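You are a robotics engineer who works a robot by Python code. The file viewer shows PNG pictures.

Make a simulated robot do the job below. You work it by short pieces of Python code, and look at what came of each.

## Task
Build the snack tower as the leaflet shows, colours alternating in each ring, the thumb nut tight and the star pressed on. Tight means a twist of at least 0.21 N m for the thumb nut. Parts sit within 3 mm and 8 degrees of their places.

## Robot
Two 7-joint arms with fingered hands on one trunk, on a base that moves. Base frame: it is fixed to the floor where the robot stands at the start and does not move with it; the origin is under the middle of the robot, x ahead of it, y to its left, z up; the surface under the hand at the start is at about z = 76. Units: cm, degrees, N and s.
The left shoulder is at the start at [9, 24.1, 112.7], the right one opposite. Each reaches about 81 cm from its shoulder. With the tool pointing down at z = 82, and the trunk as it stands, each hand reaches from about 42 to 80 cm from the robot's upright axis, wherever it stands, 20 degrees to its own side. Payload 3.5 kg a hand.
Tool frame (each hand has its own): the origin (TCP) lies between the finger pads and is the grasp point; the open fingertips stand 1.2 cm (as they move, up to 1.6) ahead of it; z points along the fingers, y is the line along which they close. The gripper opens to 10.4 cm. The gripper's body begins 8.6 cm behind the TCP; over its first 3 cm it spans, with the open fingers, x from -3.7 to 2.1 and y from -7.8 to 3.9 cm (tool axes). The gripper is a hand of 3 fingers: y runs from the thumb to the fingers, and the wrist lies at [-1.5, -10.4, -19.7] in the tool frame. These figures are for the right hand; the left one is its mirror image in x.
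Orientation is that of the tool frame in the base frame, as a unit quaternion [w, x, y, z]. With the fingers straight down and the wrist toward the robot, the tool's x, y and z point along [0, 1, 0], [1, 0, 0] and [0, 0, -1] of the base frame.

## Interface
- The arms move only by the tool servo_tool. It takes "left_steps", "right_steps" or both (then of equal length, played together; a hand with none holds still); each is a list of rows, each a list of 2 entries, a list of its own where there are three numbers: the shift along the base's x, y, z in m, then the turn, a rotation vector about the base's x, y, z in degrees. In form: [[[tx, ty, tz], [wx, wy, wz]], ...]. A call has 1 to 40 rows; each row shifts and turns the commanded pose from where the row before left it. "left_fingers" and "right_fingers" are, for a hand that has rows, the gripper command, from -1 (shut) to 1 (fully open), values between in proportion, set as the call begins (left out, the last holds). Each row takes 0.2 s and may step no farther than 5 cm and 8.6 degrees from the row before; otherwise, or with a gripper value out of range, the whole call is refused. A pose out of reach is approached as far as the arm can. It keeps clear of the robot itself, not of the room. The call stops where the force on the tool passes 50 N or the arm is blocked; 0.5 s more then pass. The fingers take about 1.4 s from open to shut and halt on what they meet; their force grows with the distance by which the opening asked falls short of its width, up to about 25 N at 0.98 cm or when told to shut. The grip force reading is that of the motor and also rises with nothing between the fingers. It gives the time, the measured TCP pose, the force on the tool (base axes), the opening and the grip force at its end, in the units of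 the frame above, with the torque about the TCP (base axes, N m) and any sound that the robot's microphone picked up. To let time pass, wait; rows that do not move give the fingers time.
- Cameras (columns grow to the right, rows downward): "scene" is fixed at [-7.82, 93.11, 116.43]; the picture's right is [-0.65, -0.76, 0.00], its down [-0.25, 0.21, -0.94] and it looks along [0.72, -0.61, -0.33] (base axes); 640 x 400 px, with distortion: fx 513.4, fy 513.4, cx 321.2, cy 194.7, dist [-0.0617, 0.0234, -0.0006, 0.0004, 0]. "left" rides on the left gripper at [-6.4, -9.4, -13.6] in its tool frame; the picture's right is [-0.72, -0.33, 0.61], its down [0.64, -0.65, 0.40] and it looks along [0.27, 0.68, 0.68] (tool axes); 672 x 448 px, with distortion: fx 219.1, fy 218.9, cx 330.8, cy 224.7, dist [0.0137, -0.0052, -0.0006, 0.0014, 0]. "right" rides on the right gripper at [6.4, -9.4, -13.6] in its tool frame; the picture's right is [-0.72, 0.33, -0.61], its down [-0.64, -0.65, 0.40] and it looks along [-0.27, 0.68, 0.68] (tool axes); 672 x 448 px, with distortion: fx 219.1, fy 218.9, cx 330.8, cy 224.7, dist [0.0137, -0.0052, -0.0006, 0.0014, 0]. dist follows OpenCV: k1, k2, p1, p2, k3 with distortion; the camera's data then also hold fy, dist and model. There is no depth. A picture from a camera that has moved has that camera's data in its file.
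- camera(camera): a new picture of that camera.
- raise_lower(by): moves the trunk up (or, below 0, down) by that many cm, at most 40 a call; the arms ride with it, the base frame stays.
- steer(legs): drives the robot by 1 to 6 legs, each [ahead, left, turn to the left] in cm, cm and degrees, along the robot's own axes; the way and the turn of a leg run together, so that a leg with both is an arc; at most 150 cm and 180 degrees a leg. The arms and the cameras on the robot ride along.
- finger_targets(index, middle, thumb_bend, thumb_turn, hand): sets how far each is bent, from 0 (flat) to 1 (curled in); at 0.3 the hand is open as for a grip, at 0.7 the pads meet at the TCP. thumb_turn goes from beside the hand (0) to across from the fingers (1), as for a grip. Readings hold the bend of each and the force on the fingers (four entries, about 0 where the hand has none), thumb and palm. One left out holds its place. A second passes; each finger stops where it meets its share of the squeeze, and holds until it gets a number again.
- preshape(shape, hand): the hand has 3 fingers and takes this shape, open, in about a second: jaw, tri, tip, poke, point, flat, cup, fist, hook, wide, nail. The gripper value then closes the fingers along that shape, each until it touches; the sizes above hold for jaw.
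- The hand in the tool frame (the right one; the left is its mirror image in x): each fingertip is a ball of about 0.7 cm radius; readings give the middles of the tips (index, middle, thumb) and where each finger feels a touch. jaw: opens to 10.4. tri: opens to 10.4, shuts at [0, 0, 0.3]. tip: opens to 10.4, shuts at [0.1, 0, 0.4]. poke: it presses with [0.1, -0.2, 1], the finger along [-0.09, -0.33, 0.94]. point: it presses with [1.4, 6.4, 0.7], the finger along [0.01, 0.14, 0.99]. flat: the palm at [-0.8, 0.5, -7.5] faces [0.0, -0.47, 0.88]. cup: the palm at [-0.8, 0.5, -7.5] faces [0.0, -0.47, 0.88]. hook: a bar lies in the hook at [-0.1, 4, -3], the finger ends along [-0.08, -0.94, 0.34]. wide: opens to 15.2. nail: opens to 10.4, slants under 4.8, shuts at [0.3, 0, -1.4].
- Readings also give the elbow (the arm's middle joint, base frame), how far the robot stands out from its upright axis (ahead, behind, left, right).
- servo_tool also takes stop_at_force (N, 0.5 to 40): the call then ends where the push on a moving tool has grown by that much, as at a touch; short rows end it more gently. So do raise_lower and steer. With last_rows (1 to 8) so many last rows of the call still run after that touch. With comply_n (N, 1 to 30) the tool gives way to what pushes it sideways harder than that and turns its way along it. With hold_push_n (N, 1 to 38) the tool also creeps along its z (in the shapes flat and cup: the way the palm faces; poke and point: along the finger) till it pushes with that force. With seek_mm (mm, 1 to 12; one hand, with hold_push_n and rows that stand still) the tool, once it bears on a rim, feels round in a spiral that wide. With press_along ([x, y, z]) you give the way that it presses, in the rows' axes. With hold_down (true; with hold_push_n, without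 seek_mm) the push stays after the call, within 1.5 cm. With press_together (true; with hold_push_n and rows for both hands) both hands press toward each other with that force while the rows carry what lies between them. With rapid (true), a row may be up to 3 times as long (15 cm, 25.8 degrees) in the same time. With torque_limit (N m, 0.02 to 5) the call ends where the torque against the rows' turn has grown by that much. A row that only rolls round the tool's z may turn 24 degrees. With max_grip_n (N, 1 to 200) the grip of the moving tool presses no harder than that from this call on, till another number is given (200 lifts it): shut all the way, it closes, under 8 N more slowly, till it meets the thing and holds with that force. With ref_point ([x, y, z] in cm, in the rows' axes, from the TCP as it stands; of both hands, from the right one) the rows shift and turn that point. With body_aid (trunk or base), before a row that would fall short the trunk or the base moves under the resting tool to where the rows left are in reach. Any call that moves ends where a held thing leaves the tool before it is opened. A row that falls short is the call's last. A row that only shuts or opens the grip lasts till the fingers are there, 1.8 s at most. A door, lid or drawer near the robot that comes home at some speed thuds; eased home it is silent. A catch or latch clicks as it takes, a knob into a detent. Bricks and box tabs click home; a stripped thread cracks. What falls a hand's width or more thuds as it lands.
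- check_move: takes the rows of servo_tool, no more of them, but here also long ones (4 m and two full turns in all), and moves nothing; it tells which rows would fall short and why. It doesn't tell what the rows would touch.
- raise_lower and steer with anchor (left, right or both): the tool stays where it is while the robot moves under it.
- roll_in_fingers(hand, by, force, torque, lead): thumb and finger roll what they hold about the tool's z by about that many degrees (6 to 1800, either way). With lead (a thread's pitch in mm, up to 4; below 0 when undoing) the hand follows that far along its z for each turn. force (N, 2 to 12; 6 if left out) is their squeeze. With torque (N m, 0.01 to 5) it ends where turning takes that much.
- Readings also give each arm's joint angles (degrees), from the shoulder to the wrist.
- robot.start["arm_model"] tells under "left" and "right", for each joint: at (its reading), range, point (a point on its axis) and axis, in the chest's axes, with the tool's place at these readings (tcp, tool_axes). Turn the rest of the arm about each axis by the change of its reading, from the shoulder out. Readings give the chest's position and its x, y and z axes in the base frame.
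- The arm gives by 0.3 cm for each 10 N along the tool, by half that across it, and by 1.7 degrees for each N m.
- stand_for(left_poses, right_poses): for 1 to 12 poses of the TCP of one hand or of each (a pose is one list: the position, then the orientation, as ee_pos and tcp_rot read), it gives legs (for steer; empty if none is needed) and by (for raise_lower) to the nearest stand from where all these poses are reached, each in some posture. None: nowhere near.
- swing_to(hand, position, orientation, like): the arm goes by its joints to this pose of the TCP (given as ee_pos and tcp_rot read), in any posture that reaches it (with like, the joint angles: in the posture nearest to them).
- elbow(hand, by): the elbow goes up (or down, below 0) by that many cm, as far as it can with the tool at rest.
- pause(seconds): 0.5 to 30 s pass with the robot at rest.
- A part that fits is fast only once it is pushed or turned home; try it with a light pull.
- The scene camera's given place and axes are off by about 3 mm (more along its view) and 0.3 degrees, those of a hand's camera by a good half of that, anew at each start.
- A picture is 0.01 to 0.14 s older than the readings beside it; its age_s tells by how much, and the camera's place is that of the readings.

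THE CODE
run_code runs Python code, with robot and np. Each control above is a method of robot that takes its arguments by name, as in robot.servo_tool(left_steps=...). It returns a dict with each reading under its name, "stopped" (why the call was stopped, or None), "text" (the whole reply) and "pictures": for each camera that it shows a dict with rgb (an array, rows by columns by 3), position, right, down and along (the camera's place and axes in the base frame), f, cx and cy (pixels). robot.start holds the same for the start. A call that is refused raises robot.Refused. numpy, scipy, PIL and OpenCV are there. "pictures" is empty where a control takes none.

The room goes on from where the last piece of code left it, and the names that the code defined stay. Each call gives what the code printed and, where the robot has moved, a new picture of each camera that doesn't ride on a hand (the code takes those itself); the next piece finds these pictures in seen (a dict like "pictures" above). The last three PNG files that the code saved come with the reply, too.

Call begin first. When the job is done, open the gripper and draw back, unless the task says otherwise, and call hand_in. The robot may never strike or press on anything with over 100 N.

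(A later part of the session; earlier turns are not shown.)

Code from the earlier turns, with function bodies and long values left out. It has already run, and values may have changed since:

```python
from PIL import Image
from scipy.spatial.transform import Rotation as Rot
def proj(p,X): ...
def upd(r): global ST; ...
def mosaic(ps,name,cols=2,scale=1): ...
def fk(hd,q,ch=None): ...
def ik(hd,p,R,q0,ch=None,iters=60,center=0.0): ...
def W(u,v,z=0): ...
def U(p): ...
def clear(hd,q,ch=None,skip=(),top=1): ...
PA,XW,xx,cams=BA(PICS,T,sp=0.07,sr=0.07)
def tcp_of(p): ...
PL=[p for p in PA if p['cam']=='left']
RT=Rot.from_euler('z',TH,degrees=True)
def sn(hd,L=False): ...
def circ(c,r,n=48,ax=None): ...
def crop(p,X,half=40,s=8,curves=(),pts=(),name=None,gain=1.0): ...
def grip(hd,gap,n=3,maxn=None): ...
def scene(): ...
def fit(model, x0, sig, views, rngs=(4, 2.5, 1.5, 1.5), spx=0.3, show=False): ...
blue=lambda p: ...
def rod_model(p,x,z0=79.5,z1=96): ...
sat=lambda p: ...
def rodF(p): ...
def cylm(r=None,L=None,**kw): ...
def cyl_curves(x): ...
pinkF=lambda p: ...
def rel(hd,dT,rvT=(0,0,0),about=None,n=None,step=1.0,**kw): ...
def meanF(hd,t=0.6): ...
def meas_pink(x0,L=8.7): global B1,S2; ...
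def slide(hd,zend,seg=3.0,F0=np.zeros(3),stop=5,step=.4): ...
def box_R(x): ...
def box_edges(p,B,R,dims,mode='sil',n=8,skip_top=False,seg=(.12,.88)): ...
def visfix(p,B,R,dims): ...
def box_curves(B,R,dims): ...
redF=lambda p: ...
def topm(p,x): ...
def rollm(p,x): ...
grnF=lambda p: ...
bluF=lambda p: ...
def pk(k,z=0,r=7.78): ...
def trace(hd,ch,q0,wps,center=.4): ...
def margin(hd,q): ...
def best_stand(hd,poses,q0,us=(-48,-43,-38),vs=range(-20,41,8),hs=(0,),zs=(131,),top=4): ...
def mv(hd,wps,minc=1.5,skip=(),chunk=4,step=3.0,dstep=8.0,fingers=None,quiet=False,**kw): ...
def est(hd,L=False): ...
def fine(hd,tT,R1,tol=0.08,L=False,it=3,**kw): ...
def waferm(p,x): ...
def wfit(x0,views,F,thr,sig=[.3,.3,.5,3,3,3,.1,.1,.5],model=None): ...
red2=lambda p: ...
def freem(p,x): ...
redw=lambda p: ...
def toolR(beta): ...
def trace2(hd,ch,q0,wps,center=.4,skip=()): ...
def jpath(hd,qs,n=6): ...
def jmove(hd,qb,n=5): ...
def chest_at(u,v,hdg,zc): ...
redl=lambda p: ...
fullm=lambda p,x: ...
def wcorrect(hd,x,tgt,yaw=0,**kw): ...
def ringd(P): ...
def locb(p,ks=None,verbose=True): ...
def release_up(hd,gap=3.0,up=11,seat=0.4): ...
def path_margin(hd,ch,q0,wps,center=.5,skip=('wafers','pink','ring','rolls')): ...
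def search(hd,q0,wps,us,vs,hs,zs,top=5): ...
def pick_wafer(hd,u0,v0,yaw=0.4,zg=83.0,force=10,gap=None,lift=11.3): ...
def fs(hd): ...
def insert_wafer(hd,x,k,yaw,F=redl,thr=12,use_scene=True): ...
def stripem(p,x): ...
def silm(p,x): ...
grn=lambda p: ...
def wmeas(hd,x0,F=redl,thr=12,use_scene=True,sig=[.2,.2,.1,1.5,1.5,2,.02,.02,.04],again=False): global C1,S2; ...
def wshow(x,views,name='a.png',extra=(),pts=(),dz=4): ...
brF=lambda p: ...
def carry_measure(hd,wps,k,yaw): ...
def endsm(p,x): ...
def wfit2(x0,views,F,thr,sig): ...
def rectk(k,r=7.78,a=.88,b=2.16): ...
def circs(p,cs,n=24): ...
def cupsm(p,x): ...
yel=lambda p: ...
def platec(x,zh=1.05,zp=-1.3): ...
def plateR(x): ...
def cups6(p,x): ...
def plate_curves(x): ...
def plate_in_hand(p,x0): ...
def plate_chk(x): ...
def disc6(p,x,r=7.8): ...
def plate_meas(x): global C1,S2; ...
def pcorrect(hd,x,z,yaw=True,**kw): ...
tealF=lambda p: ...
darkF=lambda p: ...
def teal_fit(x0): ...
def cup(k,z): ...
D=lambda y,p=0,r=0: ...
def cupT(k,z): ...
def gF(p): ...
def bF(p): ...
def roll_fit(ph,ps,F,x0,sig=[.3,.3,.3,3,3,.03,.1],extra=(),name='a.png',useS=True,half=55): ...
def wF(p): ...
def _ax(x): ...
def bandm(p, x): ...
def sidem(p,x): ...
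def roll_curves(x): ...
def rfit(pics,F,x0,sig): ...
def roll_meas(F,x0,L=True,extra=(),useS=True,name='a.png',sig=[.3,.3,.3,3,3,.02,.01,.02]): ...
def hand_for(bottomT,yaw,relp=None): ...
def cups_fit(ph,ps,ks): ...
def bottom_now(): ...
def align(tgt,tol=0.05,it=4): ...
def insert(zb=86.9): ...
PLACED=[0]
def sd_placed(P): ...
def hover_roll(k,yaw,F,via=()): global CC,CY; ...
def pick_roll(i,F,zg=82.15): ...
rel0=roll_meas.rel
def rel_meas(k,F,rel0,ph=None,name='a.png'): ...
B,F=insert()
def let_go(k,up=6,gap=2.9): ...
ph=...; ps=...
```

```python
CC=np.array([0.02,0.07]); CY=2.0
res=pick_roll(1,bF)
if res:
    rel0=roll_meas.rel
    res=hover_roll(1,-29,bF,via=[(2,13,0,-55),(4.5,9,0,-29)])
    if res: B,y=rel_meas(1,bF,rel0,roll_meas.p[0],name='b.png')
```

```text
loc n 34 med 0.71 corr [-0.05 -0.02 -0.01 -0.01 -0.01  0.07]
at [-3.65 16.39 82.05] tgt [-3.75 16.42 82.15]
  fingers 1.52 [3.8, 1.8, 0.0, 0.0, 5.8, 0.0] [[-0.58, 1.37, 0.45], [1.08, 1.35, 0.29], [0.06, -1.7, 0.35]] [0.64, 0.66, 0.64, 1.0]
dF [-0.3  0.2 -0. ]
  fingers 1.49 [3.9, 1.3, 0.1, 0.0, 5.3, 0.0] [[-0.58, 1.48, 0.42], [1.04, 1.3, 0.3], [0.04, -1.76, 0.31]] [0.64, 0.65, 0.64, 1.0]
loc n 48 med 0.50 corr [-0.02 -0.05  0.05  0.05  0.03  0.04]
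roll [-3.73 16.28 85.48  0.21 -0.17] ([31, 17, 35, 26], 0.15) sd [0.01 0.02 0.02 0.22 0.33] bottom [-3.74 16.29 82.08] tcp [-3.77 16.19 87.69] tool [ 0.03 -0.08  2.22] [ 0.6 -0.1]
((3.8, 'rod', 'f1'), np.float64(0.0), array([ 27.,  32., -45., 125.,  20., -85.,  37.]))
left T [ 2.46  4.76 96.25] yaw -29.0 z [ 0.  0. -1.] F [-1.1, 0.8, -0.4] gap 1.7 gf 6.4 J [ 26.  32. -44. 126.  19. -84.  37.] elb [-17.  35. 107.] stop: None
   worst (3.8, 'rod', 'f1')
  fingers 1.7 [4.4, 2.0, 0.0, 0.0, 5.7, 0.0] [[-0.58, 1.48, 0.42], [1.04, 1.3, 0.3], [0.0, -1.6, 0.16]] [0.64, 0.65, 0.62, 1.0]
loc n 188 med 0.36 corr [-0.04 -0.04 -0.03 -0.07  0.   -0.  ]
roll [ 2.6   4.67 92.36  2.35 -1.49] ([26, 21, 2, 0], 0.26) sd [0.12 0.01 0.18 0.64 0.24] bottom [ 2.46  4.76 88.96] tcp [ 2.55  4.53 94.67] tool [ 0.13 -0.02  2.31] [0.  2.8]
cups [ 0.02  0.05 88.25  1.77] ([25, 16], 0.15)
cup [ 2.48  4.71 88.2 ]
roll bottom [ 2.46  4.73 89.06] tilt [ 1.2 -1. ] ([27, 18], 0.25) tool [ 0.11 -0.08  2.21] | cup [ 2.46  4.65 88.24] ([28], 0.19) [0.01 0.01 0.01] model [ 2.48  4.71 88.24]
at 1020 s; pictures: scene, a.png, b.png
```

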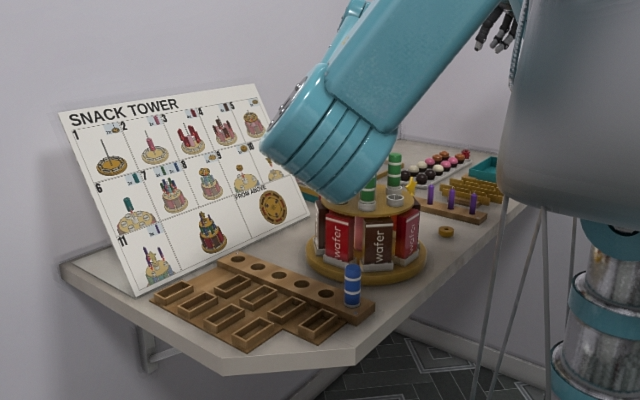

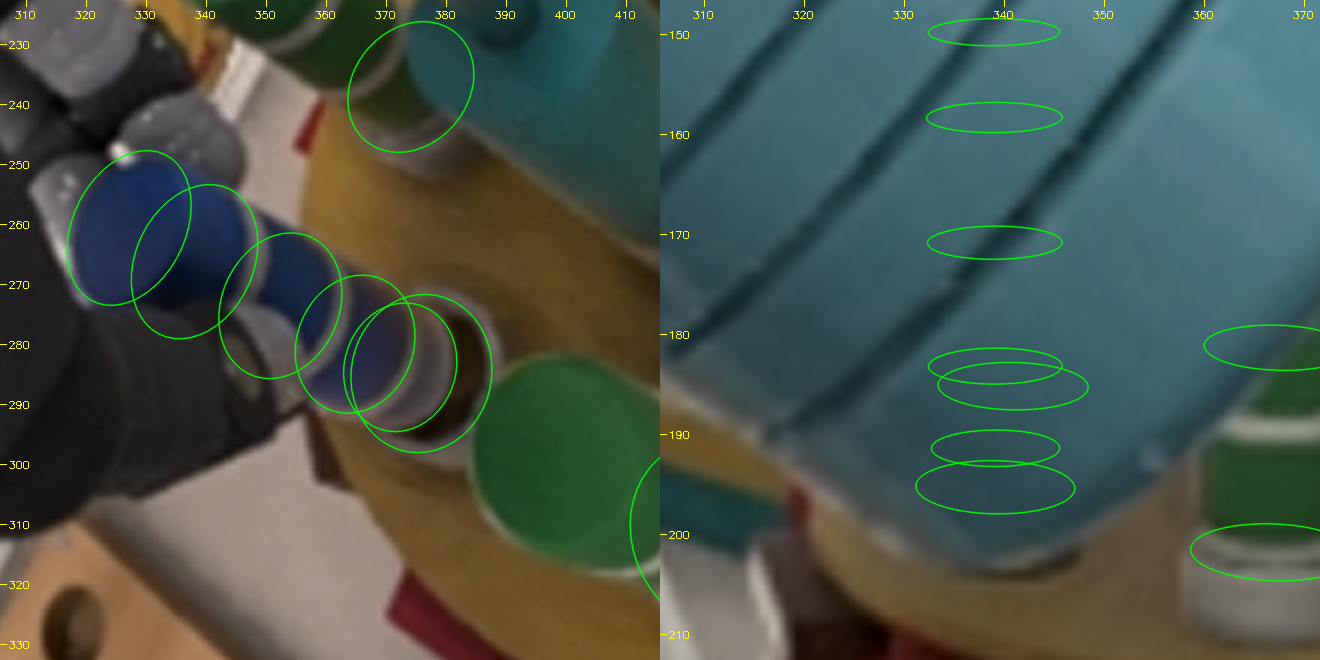

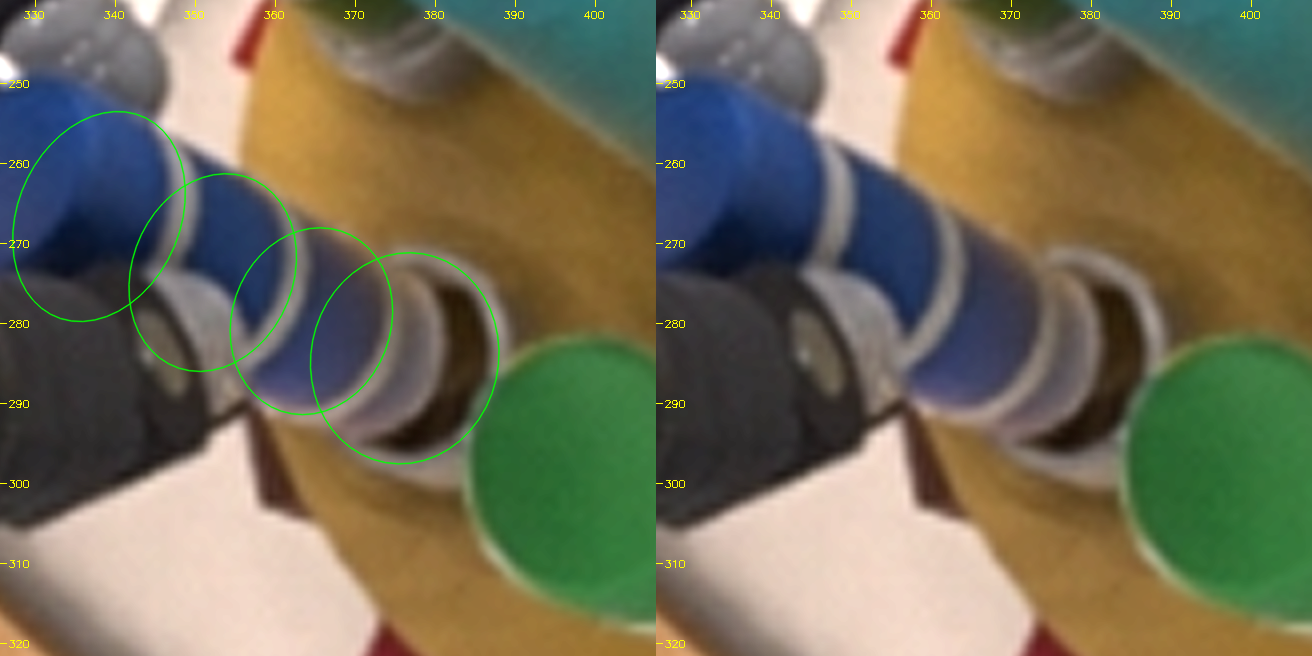

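```python
align([2.47,4.67,88.6],tol=0.08,it=3)
B,F=insert()
if B[2]<87.15 and let_go(1):
    ok=mv('left',[(W(1,13,99),D(-70))],minc=0.8,skip=('rolls',))
    res=pick_roll(0,bF)
    rel0=roll_meas.rel
    crop(scene(),W(0,0,89),half=55,s=6,name='b.png')
```

```text
err [ 0.01 -0.06 -0.41]
   err [ 0.01 -0.03 -0.22]
   err [-0.17  0.03  0.19]
   insert True bottom [ 2.41  4.82 87.01] F [ 0.3 -0.   0.6]
  fingers 1.68 [3.5, 1.7, 0.0, 0.0, 5.3, 0.0] [[-0.65, 1.39, 0.45], [1.1, 1.24, 0.32], [0.01, -1.69, 0.33]] [0.65, 0.66, 0.62, 1.0]
  fingers 3.06 [0.1, 0.0, 0.0, 0.0, 0.1, 0.1] [[-0.63, 2.25, 0.31], [1.04, 2.24, 0.33], [-0.05, -2.25, 0.3]] [0.59, 0.59, 0.58, 1.0]
left T [ 0.75 12.91 98.75] yaw -69.9 z [ 0.  0. -1.] F [0.1, 0.5, -0.4] gap 3.06 gf 0.1 J [ 27.  57. -37. 124.  68. -64. -13.] elb [-18.  45. 115.] stop: None
   worst (4.6, 'rod', 'f1')
loc n 31 med 0.73 corr [-0.01 -0.01 -0.02  0.01 -0.    0.03]
at [-8.28 16.48 82.23] tgt [-8.34 16.41 82.15]
  fingers 1.53 [4.4, 2.2, 0.0, 0.1, 6.0, 0.0] [[-0.66, 1.32, 0.4], [1.13, 1.19, 0.38], [-0.01, -1.68, 0.3]] [0.66, 0.67, 0.62, 1.0]
dF [-0.5  0.5 -0.4]
  fingers 1.36 [5.4, 2.1, 0.0, 0.1, 7.7, 0.1] [[-0.61, 1.14, 0.39], [1.13, 1.19, 0.38], [-0.08, -1.8, 0.26]] [0.66, 0.67, 0.63, 1.0]
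loc n 40 med 0.52 corr [-0.1  -0.02 -0.05 -0.02 -0.08  0.08]
roll [-8.11 16.6  85.56  0.88  0.66] ([31, 19, 35, 26], 0.16) sd [0.01 0.02 0.02 0.21 0.31] bottom [-8.16 16.56 82.16] tcp [-8.17 16.4  87.88] tool [ 0.07 -0.19  2.32] [ 0.8 -0.7]
at 1050 s; pictures: scene, a.png, b.png
```

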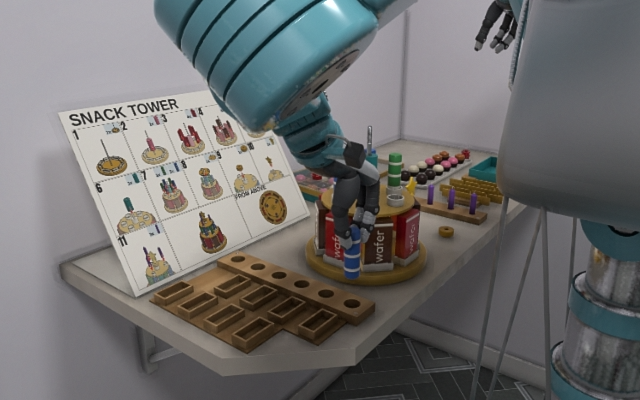

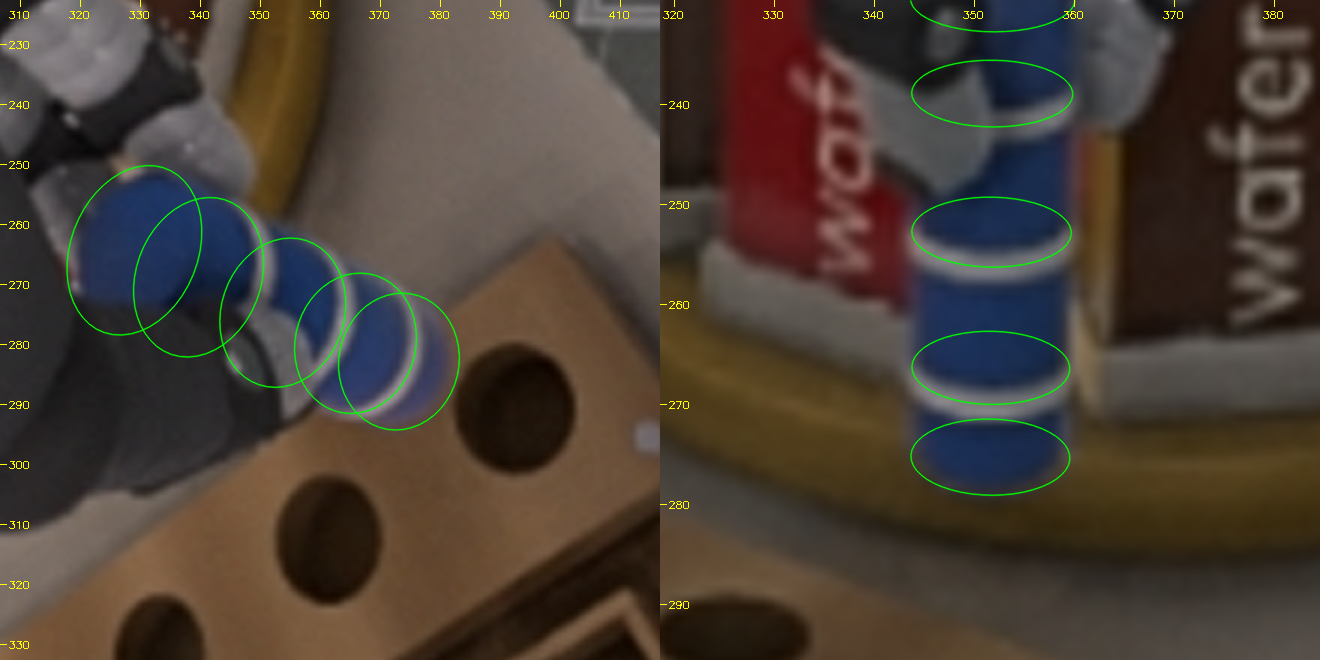

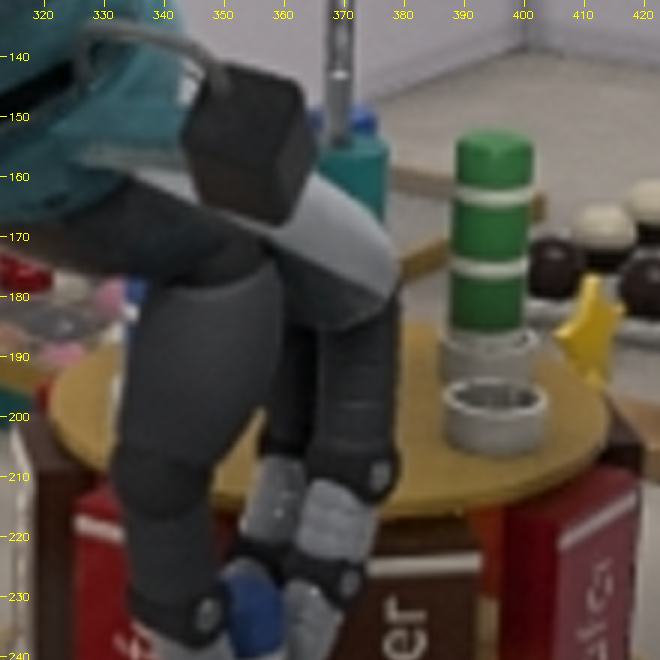

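```python
res=hover_roll(3,-97,bF,via=[(-10,6,0,-95),(-9,0,0,-97)])
if res: B,y=rel_meas(3,bF,rel0,roll_meas.p[0],name='b.png')
```

```text
((3.6, 'rod', 'th1'), np.float64(0.0), array([ 36.,  33., -51., 119.,  63., -75., -25.]))
left T [-5.2  -0.32 96.47] yaw -96.9 z [ 0.02  0.01 -1.  ] F [0.2, 0.0, 0.2] gap 1.31 gf 8.8 J [ 37.  33. -52. 119.  63. -75. -25.] elb [-13.  35. 109.] stop: None
   worst (3.5, 'rod', 'th1')
  fingers 1.31 [5.7, 2.5, 0.0, 0.0, 7.7, 0.0] [[-0.61, 1.14, 0.39], [1.13, 1.19, 0.38], [0.03, -1.86, 0.31]] [0.66, 0.67, 0.63, 1.0]
loc n 81 med 0.50 corr [-0.02 -0.05 -0.03  0.03 -0.03  0.03]
roll [-5.29 -0.12 92.39  0.14  0.69] ([31, 17, 35, 21], 0.15) sd [0.01 0.02 0.01 0.2  0.33] bottom [-5.3  -0.16 88.99] tcp [-5.42 -0.31 94.74] tool [ 0.09 -0.18  2.35] [ 0.4 -1.3]
cups [ 0.06  0.02 88.21  2.24] ([12, 14], 0.15)
cup [-5.23 -0.11 88.2 ]
roll bottom [-5.29 -0.13 89.02] tilt [0.  0.5] ([31, 17], 0.11) tool [ 0.09 -0.2   2.32] | cup [-5.2  -0.17 88.24] ([30], 0.2) [0.01 0.01 0.01] model [-5.23 -0.11 88.24]
at 1059 s; pictures: scene, a.png, b.png
```

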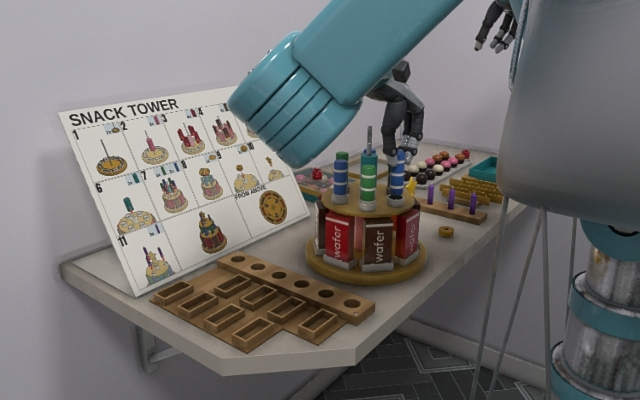

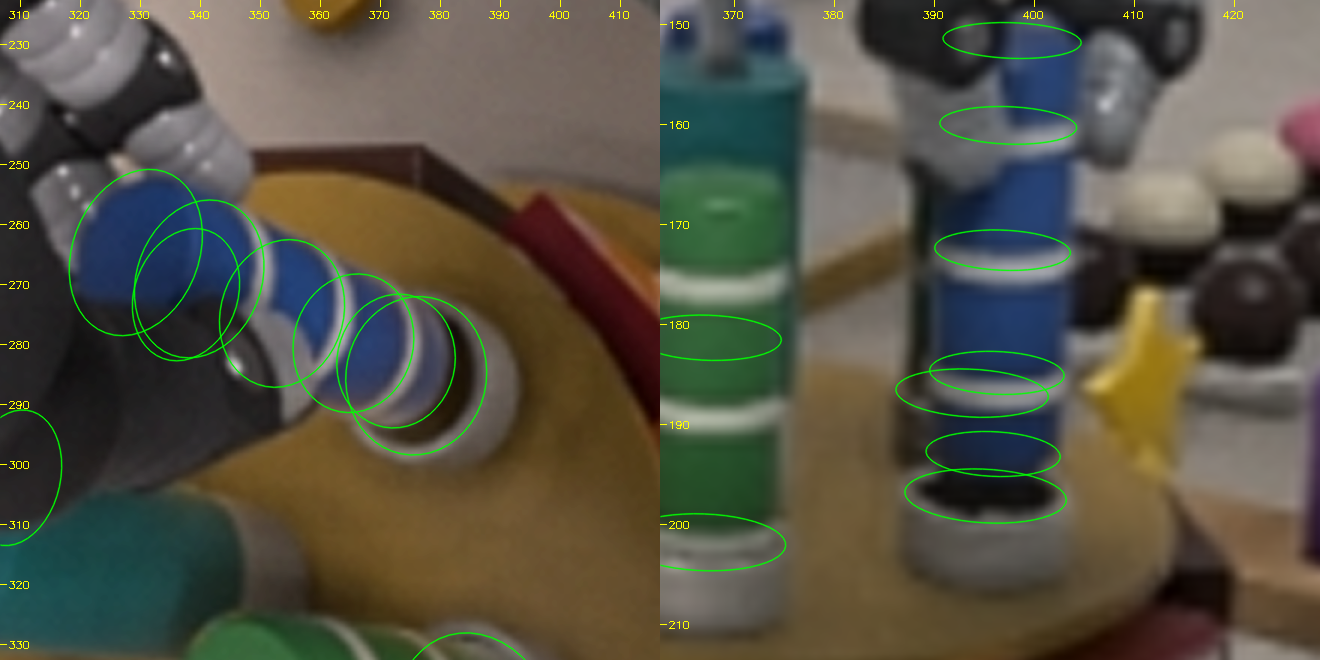

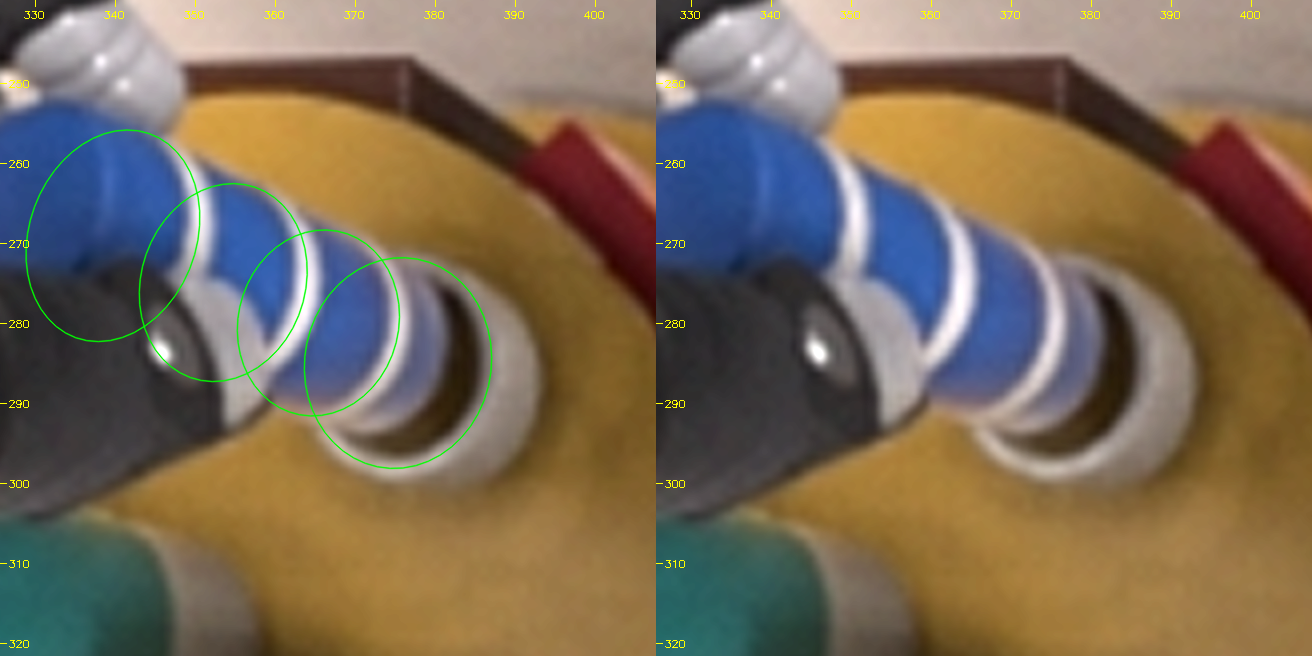

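```python
align([-5.2,-0.12,88.6],tol=0.08,it=3)
B,F=insert()
if B[2]<87.15 and let_go(3,gap=2.7):
    ok=mv('left',[(W(-5,0,103),D(-97)),(W(3,4,105),D(-90))],minc=0.8,skip=('rolls',))
    ph=sn('left',True); ps=scene()
    for k in range(6):
        x=rfit([ph],gF if k%2==0 else bF,[*cupT(k,90.55),0,0,1.06,2.06,1.09],[.3,.3,.05,2,2,.02,.01,.02]); print(k,np.round(x[:5],2),fit.info,np.round(cupT(k,0)[:2],2))
    mosaic([crop(ph,W(0,0,91),half=66,s=5,gain=1.3),crop(ps,W(0,0,89),half=55,s=6)],'a.png')
    Image.fromarray(ph['rgb']).resize((1344,896)).save('b.png')
```

```text
err [ 0.07 -0.03 -0.36]
   err [ 0.08  0.07 -0.01]
   err [ 0.   -0.1   0.03]
   insert True bottom [-5.23 -0.21 87.14] F [ 0.4 -0.   1.5]
  fingers 1.36 [6.0, 2.4, 0.0, 0.0, 7.8, 0.0] [[-0.57, 1.15, 0.39], [1.06, 1.13, 0.42], [-0.1, -1.77, 0.29]] [0.67, 0.67, 0.63, 1.0]
  fingers 2.7 [0.0, 0.1, 0.0, 0.1, 0.0, 0.0] [[-0.59, 1.98, 0.42], [1.09, 2.1, 0.38], [0.03, -2.24, 0.37]] [0.6, 0.6, 0.6, 1.0]
left T [  2.89   4.22 104.65] yaw -90.3 z [ 0.  0. -1.] F [-0.1, -0.1, 1.0] gap 2.7 gf 0.1 J [ 48.  37. -42. 112.  77. -82. -25.] elb [-10.  36. 114.] stop: None
   worst (5.1, 'rod', 'f1')
loc n 252 med 0.28 corr [-0.08 -0.04  0.02  0.05 -0.05  0.06]
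0 [ 5.33  0.25 90.55 -0.24 -0.51] ([30, 26], 0.14) [5.27 0.25]
1 [ 2.5   4.66 90.56 -0.23 -0.14] ([38, 25], 0.16) [2.48 4.71]
2 [-2.65  4.38 90.55 -0.05  0.19] ([31, 25], 0.18) [-2.76  4.52]
3 [-5.17 -0.22 90.56  0.03 -0.26] ([35, 24], 0.12) [-5.23 -0.11]
4 [-2.32 -4.52 90.55  0.84 -0.39] ([28, 25], 0.13) [-2.44 -4.57]
5 [ 2.75 -4.42 90.56  0.04 -0.1 ] ([26, 22], 0.11) [ 2.8  -4.38]
at 1076 s; pictures: scene, a.png, b.png
```

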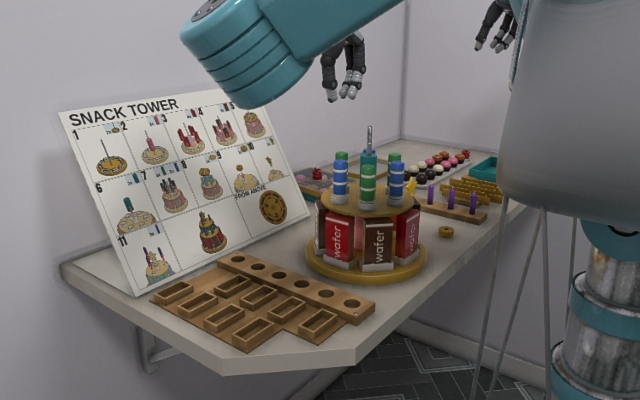

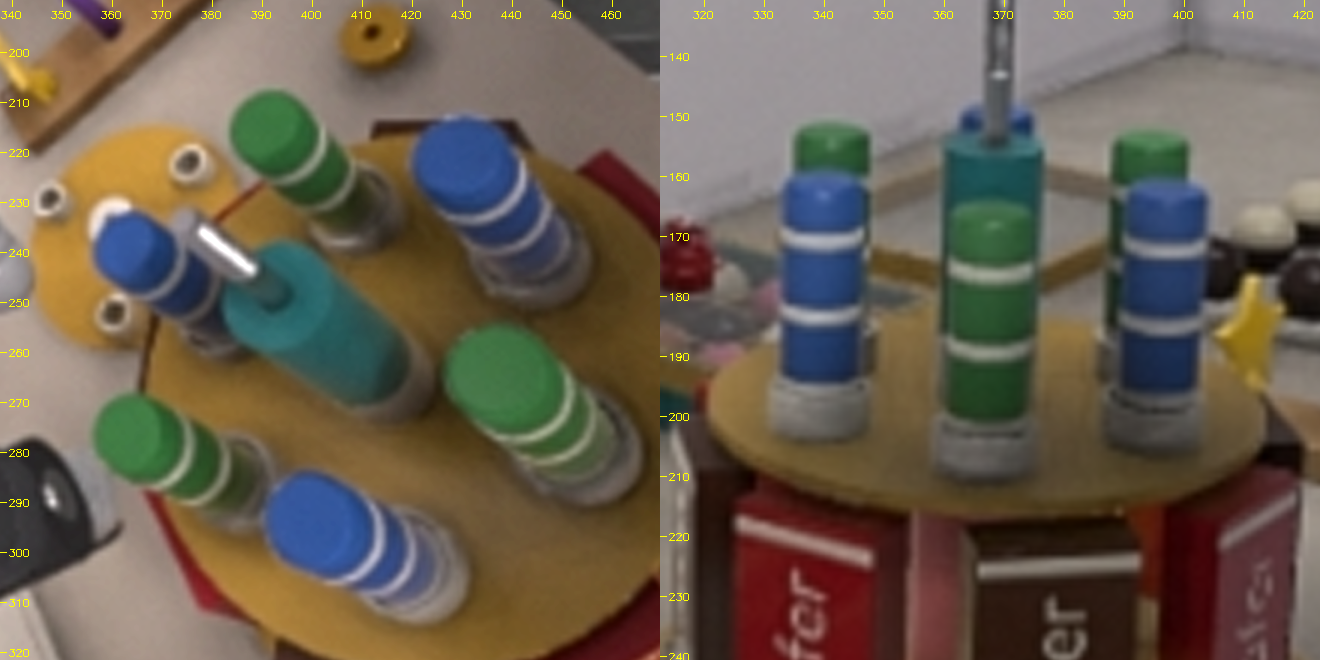

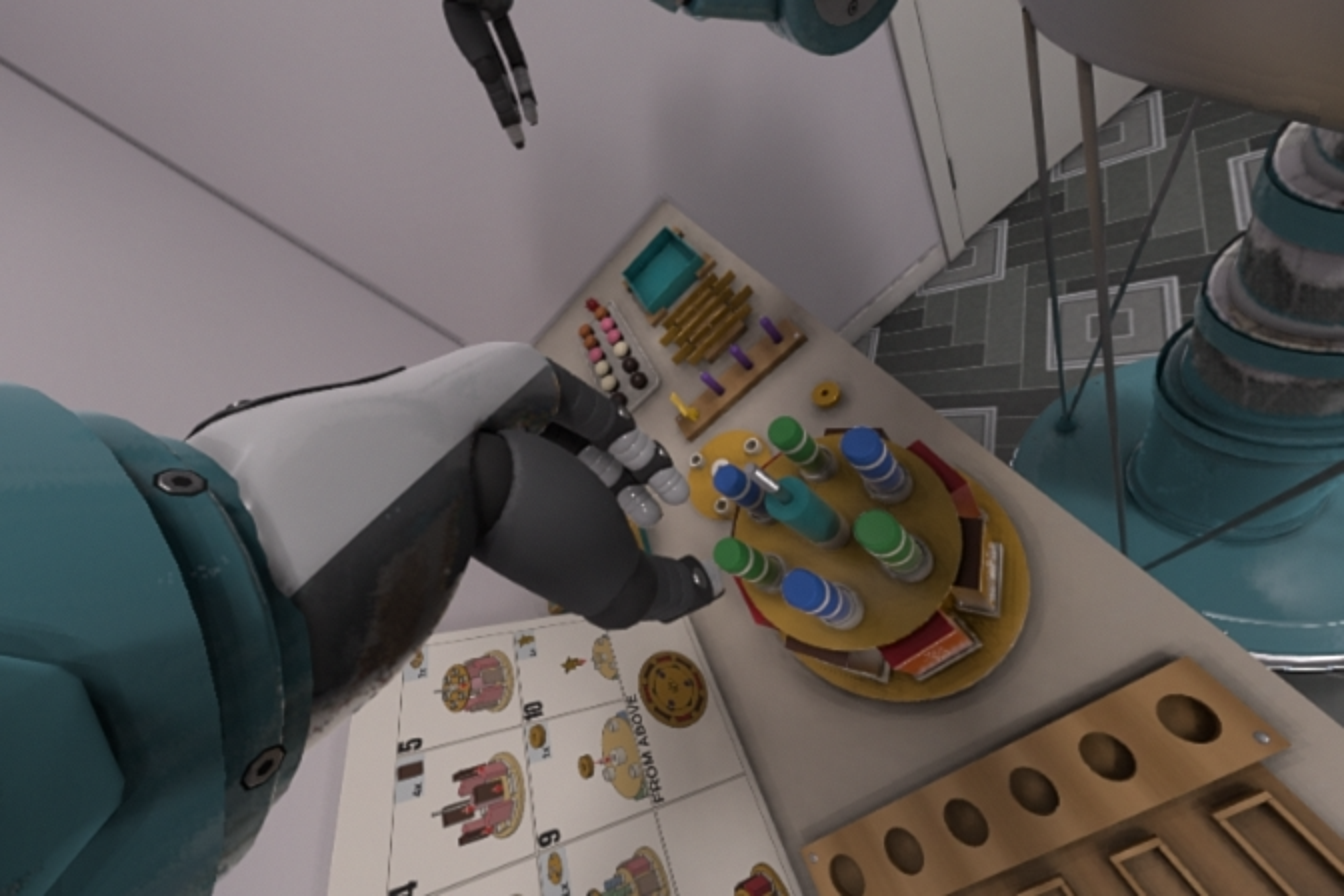

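```python
PT=[ph]
ok=mv('left',[(W(10,-4,105),D(-90))],minc=1.5,skip=('rolls',))
PT.append(sn('left',True))
ok=mv('left',[(W(3,-6,106),D(-70))],minc=1.5,skip=('rolls',))
PT.append(sn('left',True))
mosaic([crop(p,W(6.85,-17.9,77),half=55,s=6,gain=1.2) for p in PT[1:]],'a.png')
Image.fromarray(PT[1]['rgb']).resize((1344,896)).save('b.png')
print(len(PA),len(PL))
```

```text
left T [  9.86  -4.01 104.95] yaw -89.8 z [ 0.  0. -1.] F [-0.5, 0.7, -0.4] gap 2.7 gf 0.1 J [ 59.  20. -47.  86.  73. -81. -32.] elb [ -5.  27. 115.] stop: None
   worst (7.4, 'rod', 'f1')
loc n 224 med 0.32 corr [-0.08 -0.   -0.    0.06 -0.09 -0.03]
left T [  3.16  -6.41 106.2 ] yaw -69.6 z [-0. -0. -1.] F [0.0, 0.8, 0.3] gap 2.7 gf 0.0 J [ 53.  21. -50. 110.  54. -83.   6.] elb [ -7.  28. 113.] stop: None
   worst (8.9, 'rod', 'th1')
loc n 266 med 0.30 corr [-0.01  0.02  0.04  0.05  0.   -0.03]
29 19
at 1080 s; pictures: scene, a.png, b.png
```

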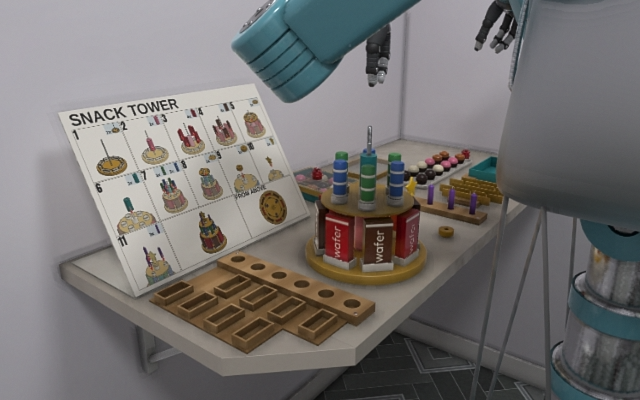

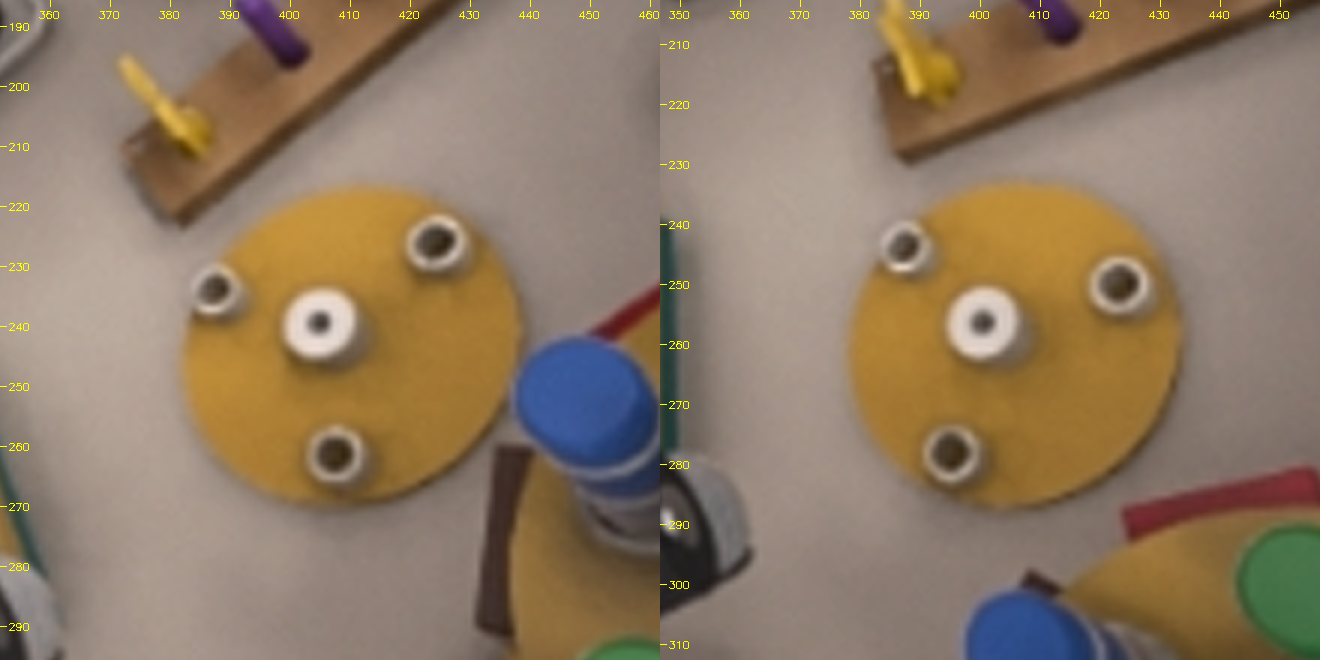

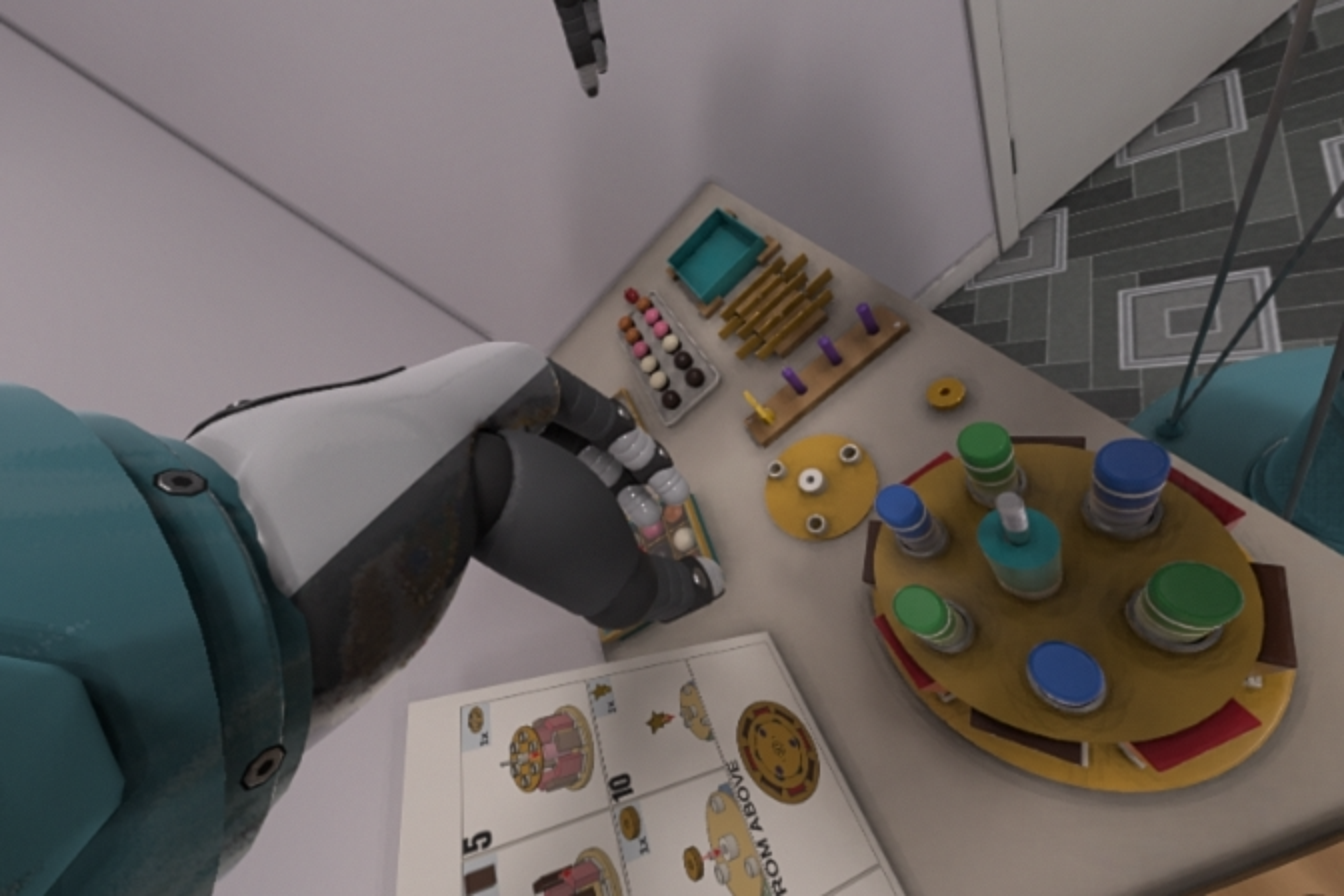

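```python
def tp_frame(x):
    R=RT*Rot.from_rotvec([-x[4],x[3],0],degrees=True)*Rot.from_euler('z',x[5],degrees=True); return W(*x[:3]),R
def circR(O,R,c,r,n,sel=None):
    t=np.linspace(0,2*np.pi,n,endpoint=False); o=np.c_[np.cos(t),np.sin(t),0*t]; tn=np.c_[-np.sin(t),np.cos(t),0*t]
    return O+R.apply(np.array(c)+r*o),R.apply(tn),R.apply(o)
def cat(L): return tuple(np.vstack([l[i] for l in L]) for i in range(3))
TG=[4.45,0.72,1.7,1.25,2.05,5.75,0.3]  # ring, holder ridge r, holder z, hub r, hub z, R, thickness
def geo(x): return x[6:13] if len(x)>6 else TG
def tp_hold(p,x):
    O,R=tp_frame(x); g=geo(x)
    return cat([circR(O,R,[g[0]*np.cos(a),g[0]*np.sin(a),g[2]],g[1],14) for a in np.radians([60,180,300])])
def tp_hub(p,x):
    O,R=tp_frame(x); g=geo(x); return circR(O,R,[0,0,g[4]],g[3],24)
def tp_disc(p,x):
    O,R=tp_frame(x); g=geo(x); X,T,Oo=circR(O,R,[0,0,g[6]],g[5],60)
    near=((np.array(p['position'])-X)*Oo).sum(1)>0
    X=X-np.outer(near*g[6],R.apply([0,0,1])); return X,T,Oo
def tp_curves(x):
    O,R=tp_frame(x); g=geo(x); cl=lambda X: np.vstack([X,X[:1]])
    return [cl(circR(O,R,[g[0]*np.cos(a),g[0]*np.sin(a),g[2]],g[1],32)[0]) for a in np.radians([60,180,300])]+[cl(circR(O,R,[0,0,g[4]],g[3],32)[0]),cl(circR(O,R,[0,0,g[6]],g[5],64)[0])]
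def tp_views(p,hub=True): return [(p,blue(p),8,2,tp_hold),(p,yel(p),10,1,tp_disc)]+([(p,blue(p),10,1,tp_hub)] if hub else [])
X0=W(6.85,-17.9,77)
cand=[]
for p in list(PA)+list(PL)+PT:
    if not isinstance(p,dict): continue
    uv=proj(p,X0); d=np.linalg.norm(np.array(p['position'])-X0)
    if p.get('cam')!='scene' and 40<uv[0]<630 and 40<uv[1]<410 and d<48: cand.append(p)
print(len(cand))
mosaic([crop(p,X0,half=45,s=3,curves=tp_curves([6.85,-17.9,76,0,0,0]),gain=1.2) for p in cand[:24]],'a.png',cols=6)
```

```text
5
at 1080 s; pictures: a.png
```

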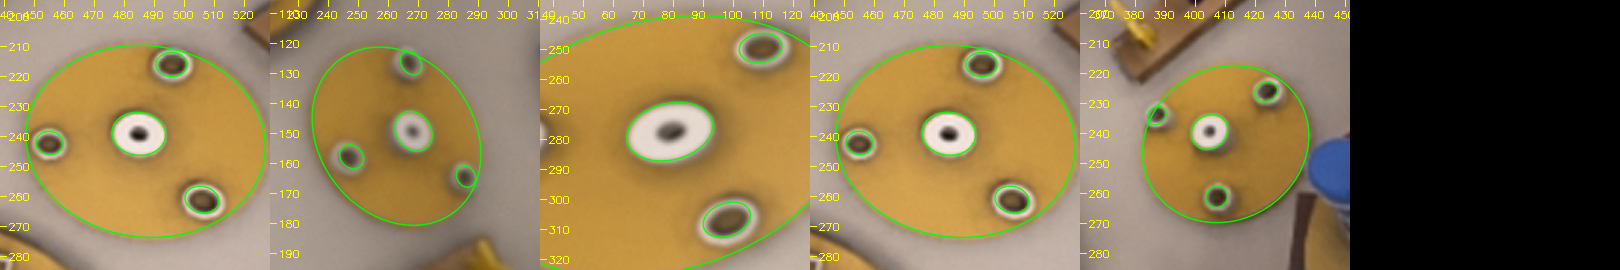

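```python
pp=[cand[0],cand[1],cand[2],PT[1],PT[2]]
x=fit(tp_hold,[6.85,-17.9,76,0,0,0]+TG,[.3,.3,.005,.01,.01,3,.2,.1,.3,.1,.3,.2,.02],sum([tp_views(p) for p in pp],[]),rngs=(2.5,2,1.5,1.5))
print(np.round(x,2),fit.info,np.round(fit.sd,2))
TG=list(x[6:13]); TPX=x[:6].copy()
mosaic([crop(p,X0,half=45,s=6,curves=tp_curves(x),gain=1.2) for p in pp[:4]],'a.png',cols=2)
qR=np.array([37,56,-28,104,94,-82,-50.])
for st in [(-39.5,0,10),(-41,0,10),(-41,-4,10),(-42,4,12),(-43,2,5)]:
  ch=chest_at(*st,131)
  for y in (110,125):
    wps=[(W(6.85,-17.9,90),D(y)),(W(6.85,-17.9,77.6),D(y)),(W(6.85,-17.9,103),D(y)),(W(0,0,103),D(y)),(W(0,0,96),D(y))]
    q=ik('right',*wps[0],qR,ch=ch,center=0.4)[0]
    print(st,y,path_margin('right',ch,q,wps,skip=('low',)),np.round(q))
```

```text
[  6.8  -17.91  76.01  -0.     0.     0.02   4.51   0.76   1.61   1.23   2.02   5.79   0.37] ([42, 58, 24, 42, 54, 24, 42, 56, 24, 42, 57, 24, 42, 57, 24], 0.13) [0.   0.   0.   0.01 0.01 0.07 0.01 0.   0.02 0.   0.02 0.   0.02]
(-39.5, 0, 10) 110 (32.21708615994136, array([ 54.08,  34.87, -66.18, 100.69,  84.78, -67.45, -46.51]), (0.2, 'rod', 'th1')) [ 40.  45. -46.  80.  93. -78. -83.]
(-39.5, 0, 10) 125 (24.618491129525154, array([ 57.49,  30.97, -68.  ,  93.48,  92.25, -74.65, -62.97]), (0.2, 'rod', 'th1')) [ 47.  42. -53.  73.  95. -86. -97.]
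(-41, 0, 10) 110 (30.822063469047762, array([ 54.8 ,  33.65, -65.37,  96.95,  86.  , -68.45, -49.17]), (0.2, 'rod', 'th1')) [ 43.  43. -47.  75.  93. -80. -85.]
(-41, 0, 10) 125 (23.149649073008277, array([ 58.24,  29.65, -67.26,  89.45,  93.03, -75.88, -65.55]), (0.2, 'rod', 'th1')) [ 49.  40. -53.  68.  95. -87. -99.]
(-41, -4, 10) 110 (32.72996632104767, array([ 56.75,  27.08, -67.28,  92.69,  83.83, -67.84, -46.49]), (0.2, 'rod', 'th1')) [ 45.  39. -49.  76.  91. -78. -81.]
(-41, -4, 10) 125 (25.02367420083654, array([ 59.69,  22.96, -68.42,  84.63,  91.27, -75.23, -63.65]), (0.2, 'rod', 'th1')) [ 51.  36. -55.  68.  93. -86. -95.]
(-42, 4, 12) 110 (28.440539288447383, array([ 51.68,  41.86, -61.46,  99.78,  89.15, -69.02, -53.38]), (0.2, 'rod', 'th1')) [ 40.  48. -42.  73.  95. -82. -91.]
(-42, 4, 12) 125 (18.763335140732632, array([ 55.89,  37.97, -64.34,  92.77,  95.42, -76.71, -68.93]), (0.2, 'rod', 'th1')) [  47.   45.  -50.   65.   96.  -89. -104.]
(-43, 2, 5) 110 (np.float64(-0.885214176963292), array([  50.44,   15.51,  -37.4 ,   20.63,   76.62,  -78.08, -120.19]), (99,)) [ 51.  34. -50.  60.  91. -84. -94.]
(-43, 2, 5) 125 (np.float64(-2.2482096948225165), array([  52.73,   14.8 ,  -45.76,   20.45,   78.01,  -83.21, -129.39]), (99,)) [  57.   29.  -55.   49.   92.  -92. -109.]
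at 1080 s; pictures: a.png
```

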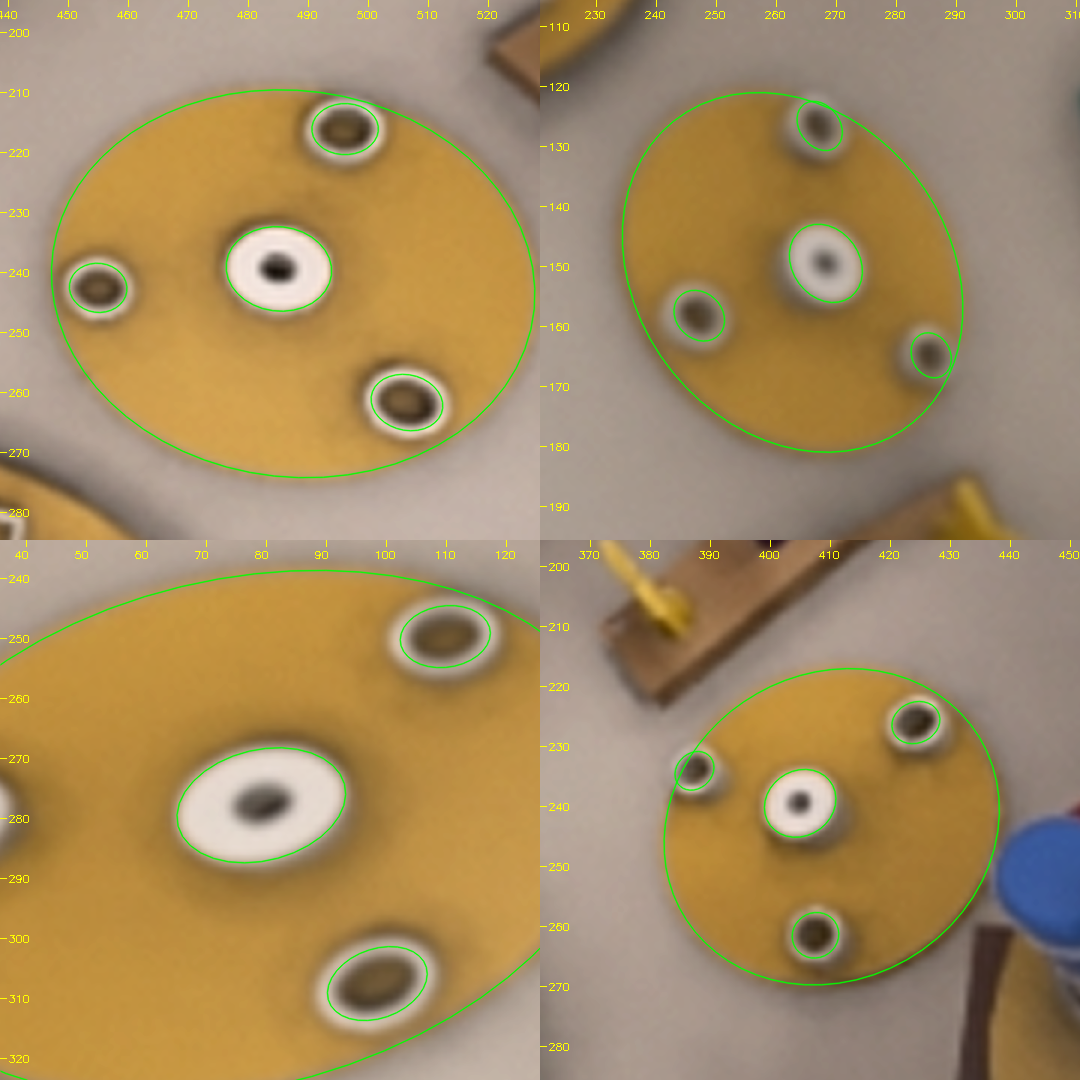

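```python
print('scene cam',U(np.array(ps['position'])))
ok=mv('left',[(W(6,8,112),D(-70)),(W(14,16,120),D(-50))],minc=2)
stand=(-40,-3,12); ch=chest_at(*stand,131)
qL=np.array(ST['left_joint angles']); qr0=np.array(ST['right_joint angles'])
f=fk('left',qL,ch); print('left after',U(f[0]),clear('left',qL,ch,top=2), [np.round(U(a)) for a in f[2]] if len(f)>2 else None)
f=fk('right',qr0,ch); print('right after',U(f[0]),clear('right',qr0,ch,top=2))
res=ik('right',W(6.8,-22,100),D(135),qR,ch=ch,center=0.4); print(np.round(res[0]),res[1])
qb=res[0]
for s in np.linspace(0,1,9):
    q=qr0+(qb-qr0)*s; f=fk('right',q,ch); print(np.round(U(f[0])),clear('right',q,ch))
```

```text
scene cam [-42.95  69.48 116.28]
left T [ 14.15  16.39 120.27] yaw -50.1 z [ 0.  0. -1.] F [0.8, 0.0, -0.4] gap 2.7 gf 0.0 J [ 65.  46. -30. 102.  75. -94.  -1.] elb [ -8.  40. 122.] stop: None
   worst (9.6, 'rod', 'th1')
left after [  3.84  32.23 120.54] [(30.3, 'back', 'f2'), (33.3, 'leaf', 'f1')] [array([-39.,  15., 131.]), array([-41.,  21., 131.]), array([-37.,  29., 128.]), array([-25.,  46., 123.]), array([-17.,  45., 128.]), array([ -5.,  38., 140.]), array([ -2.,  37., 136.])]
right after [ 10.55 -29.05 110.48] [(14.8, 'candles', 'elbow'), (16.7, 'low', 'elbow')]
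[ 59.  51. -58.  82. 105. -95. -95.] 3.0548803989358404e-10
[ 11. -29. 110.] (14.8, 'candles', 'elbow')
[ 14. -23. 110.] (15.1, 'candles', 'elbow')
[ 15. -18. 108.] (16.3, 'candles', 'elbow')
[ 14. -16. 106.] (16.4, 'leaf', 'f1')
[ 13. -15. 103.] (15.3, 'r2', 'f1')
[ 11. -17. 101.] (12.2, 'r2', 'f1')
[  9. -19. 100.] (11.3, 'r2', 'f1')
[  8. -20.  99.] (12.6, 'r2', 'f1')
[  7. -22. 100.] (15.3, 'r2', 'f1')
at 1083 s; pictures: scene
```

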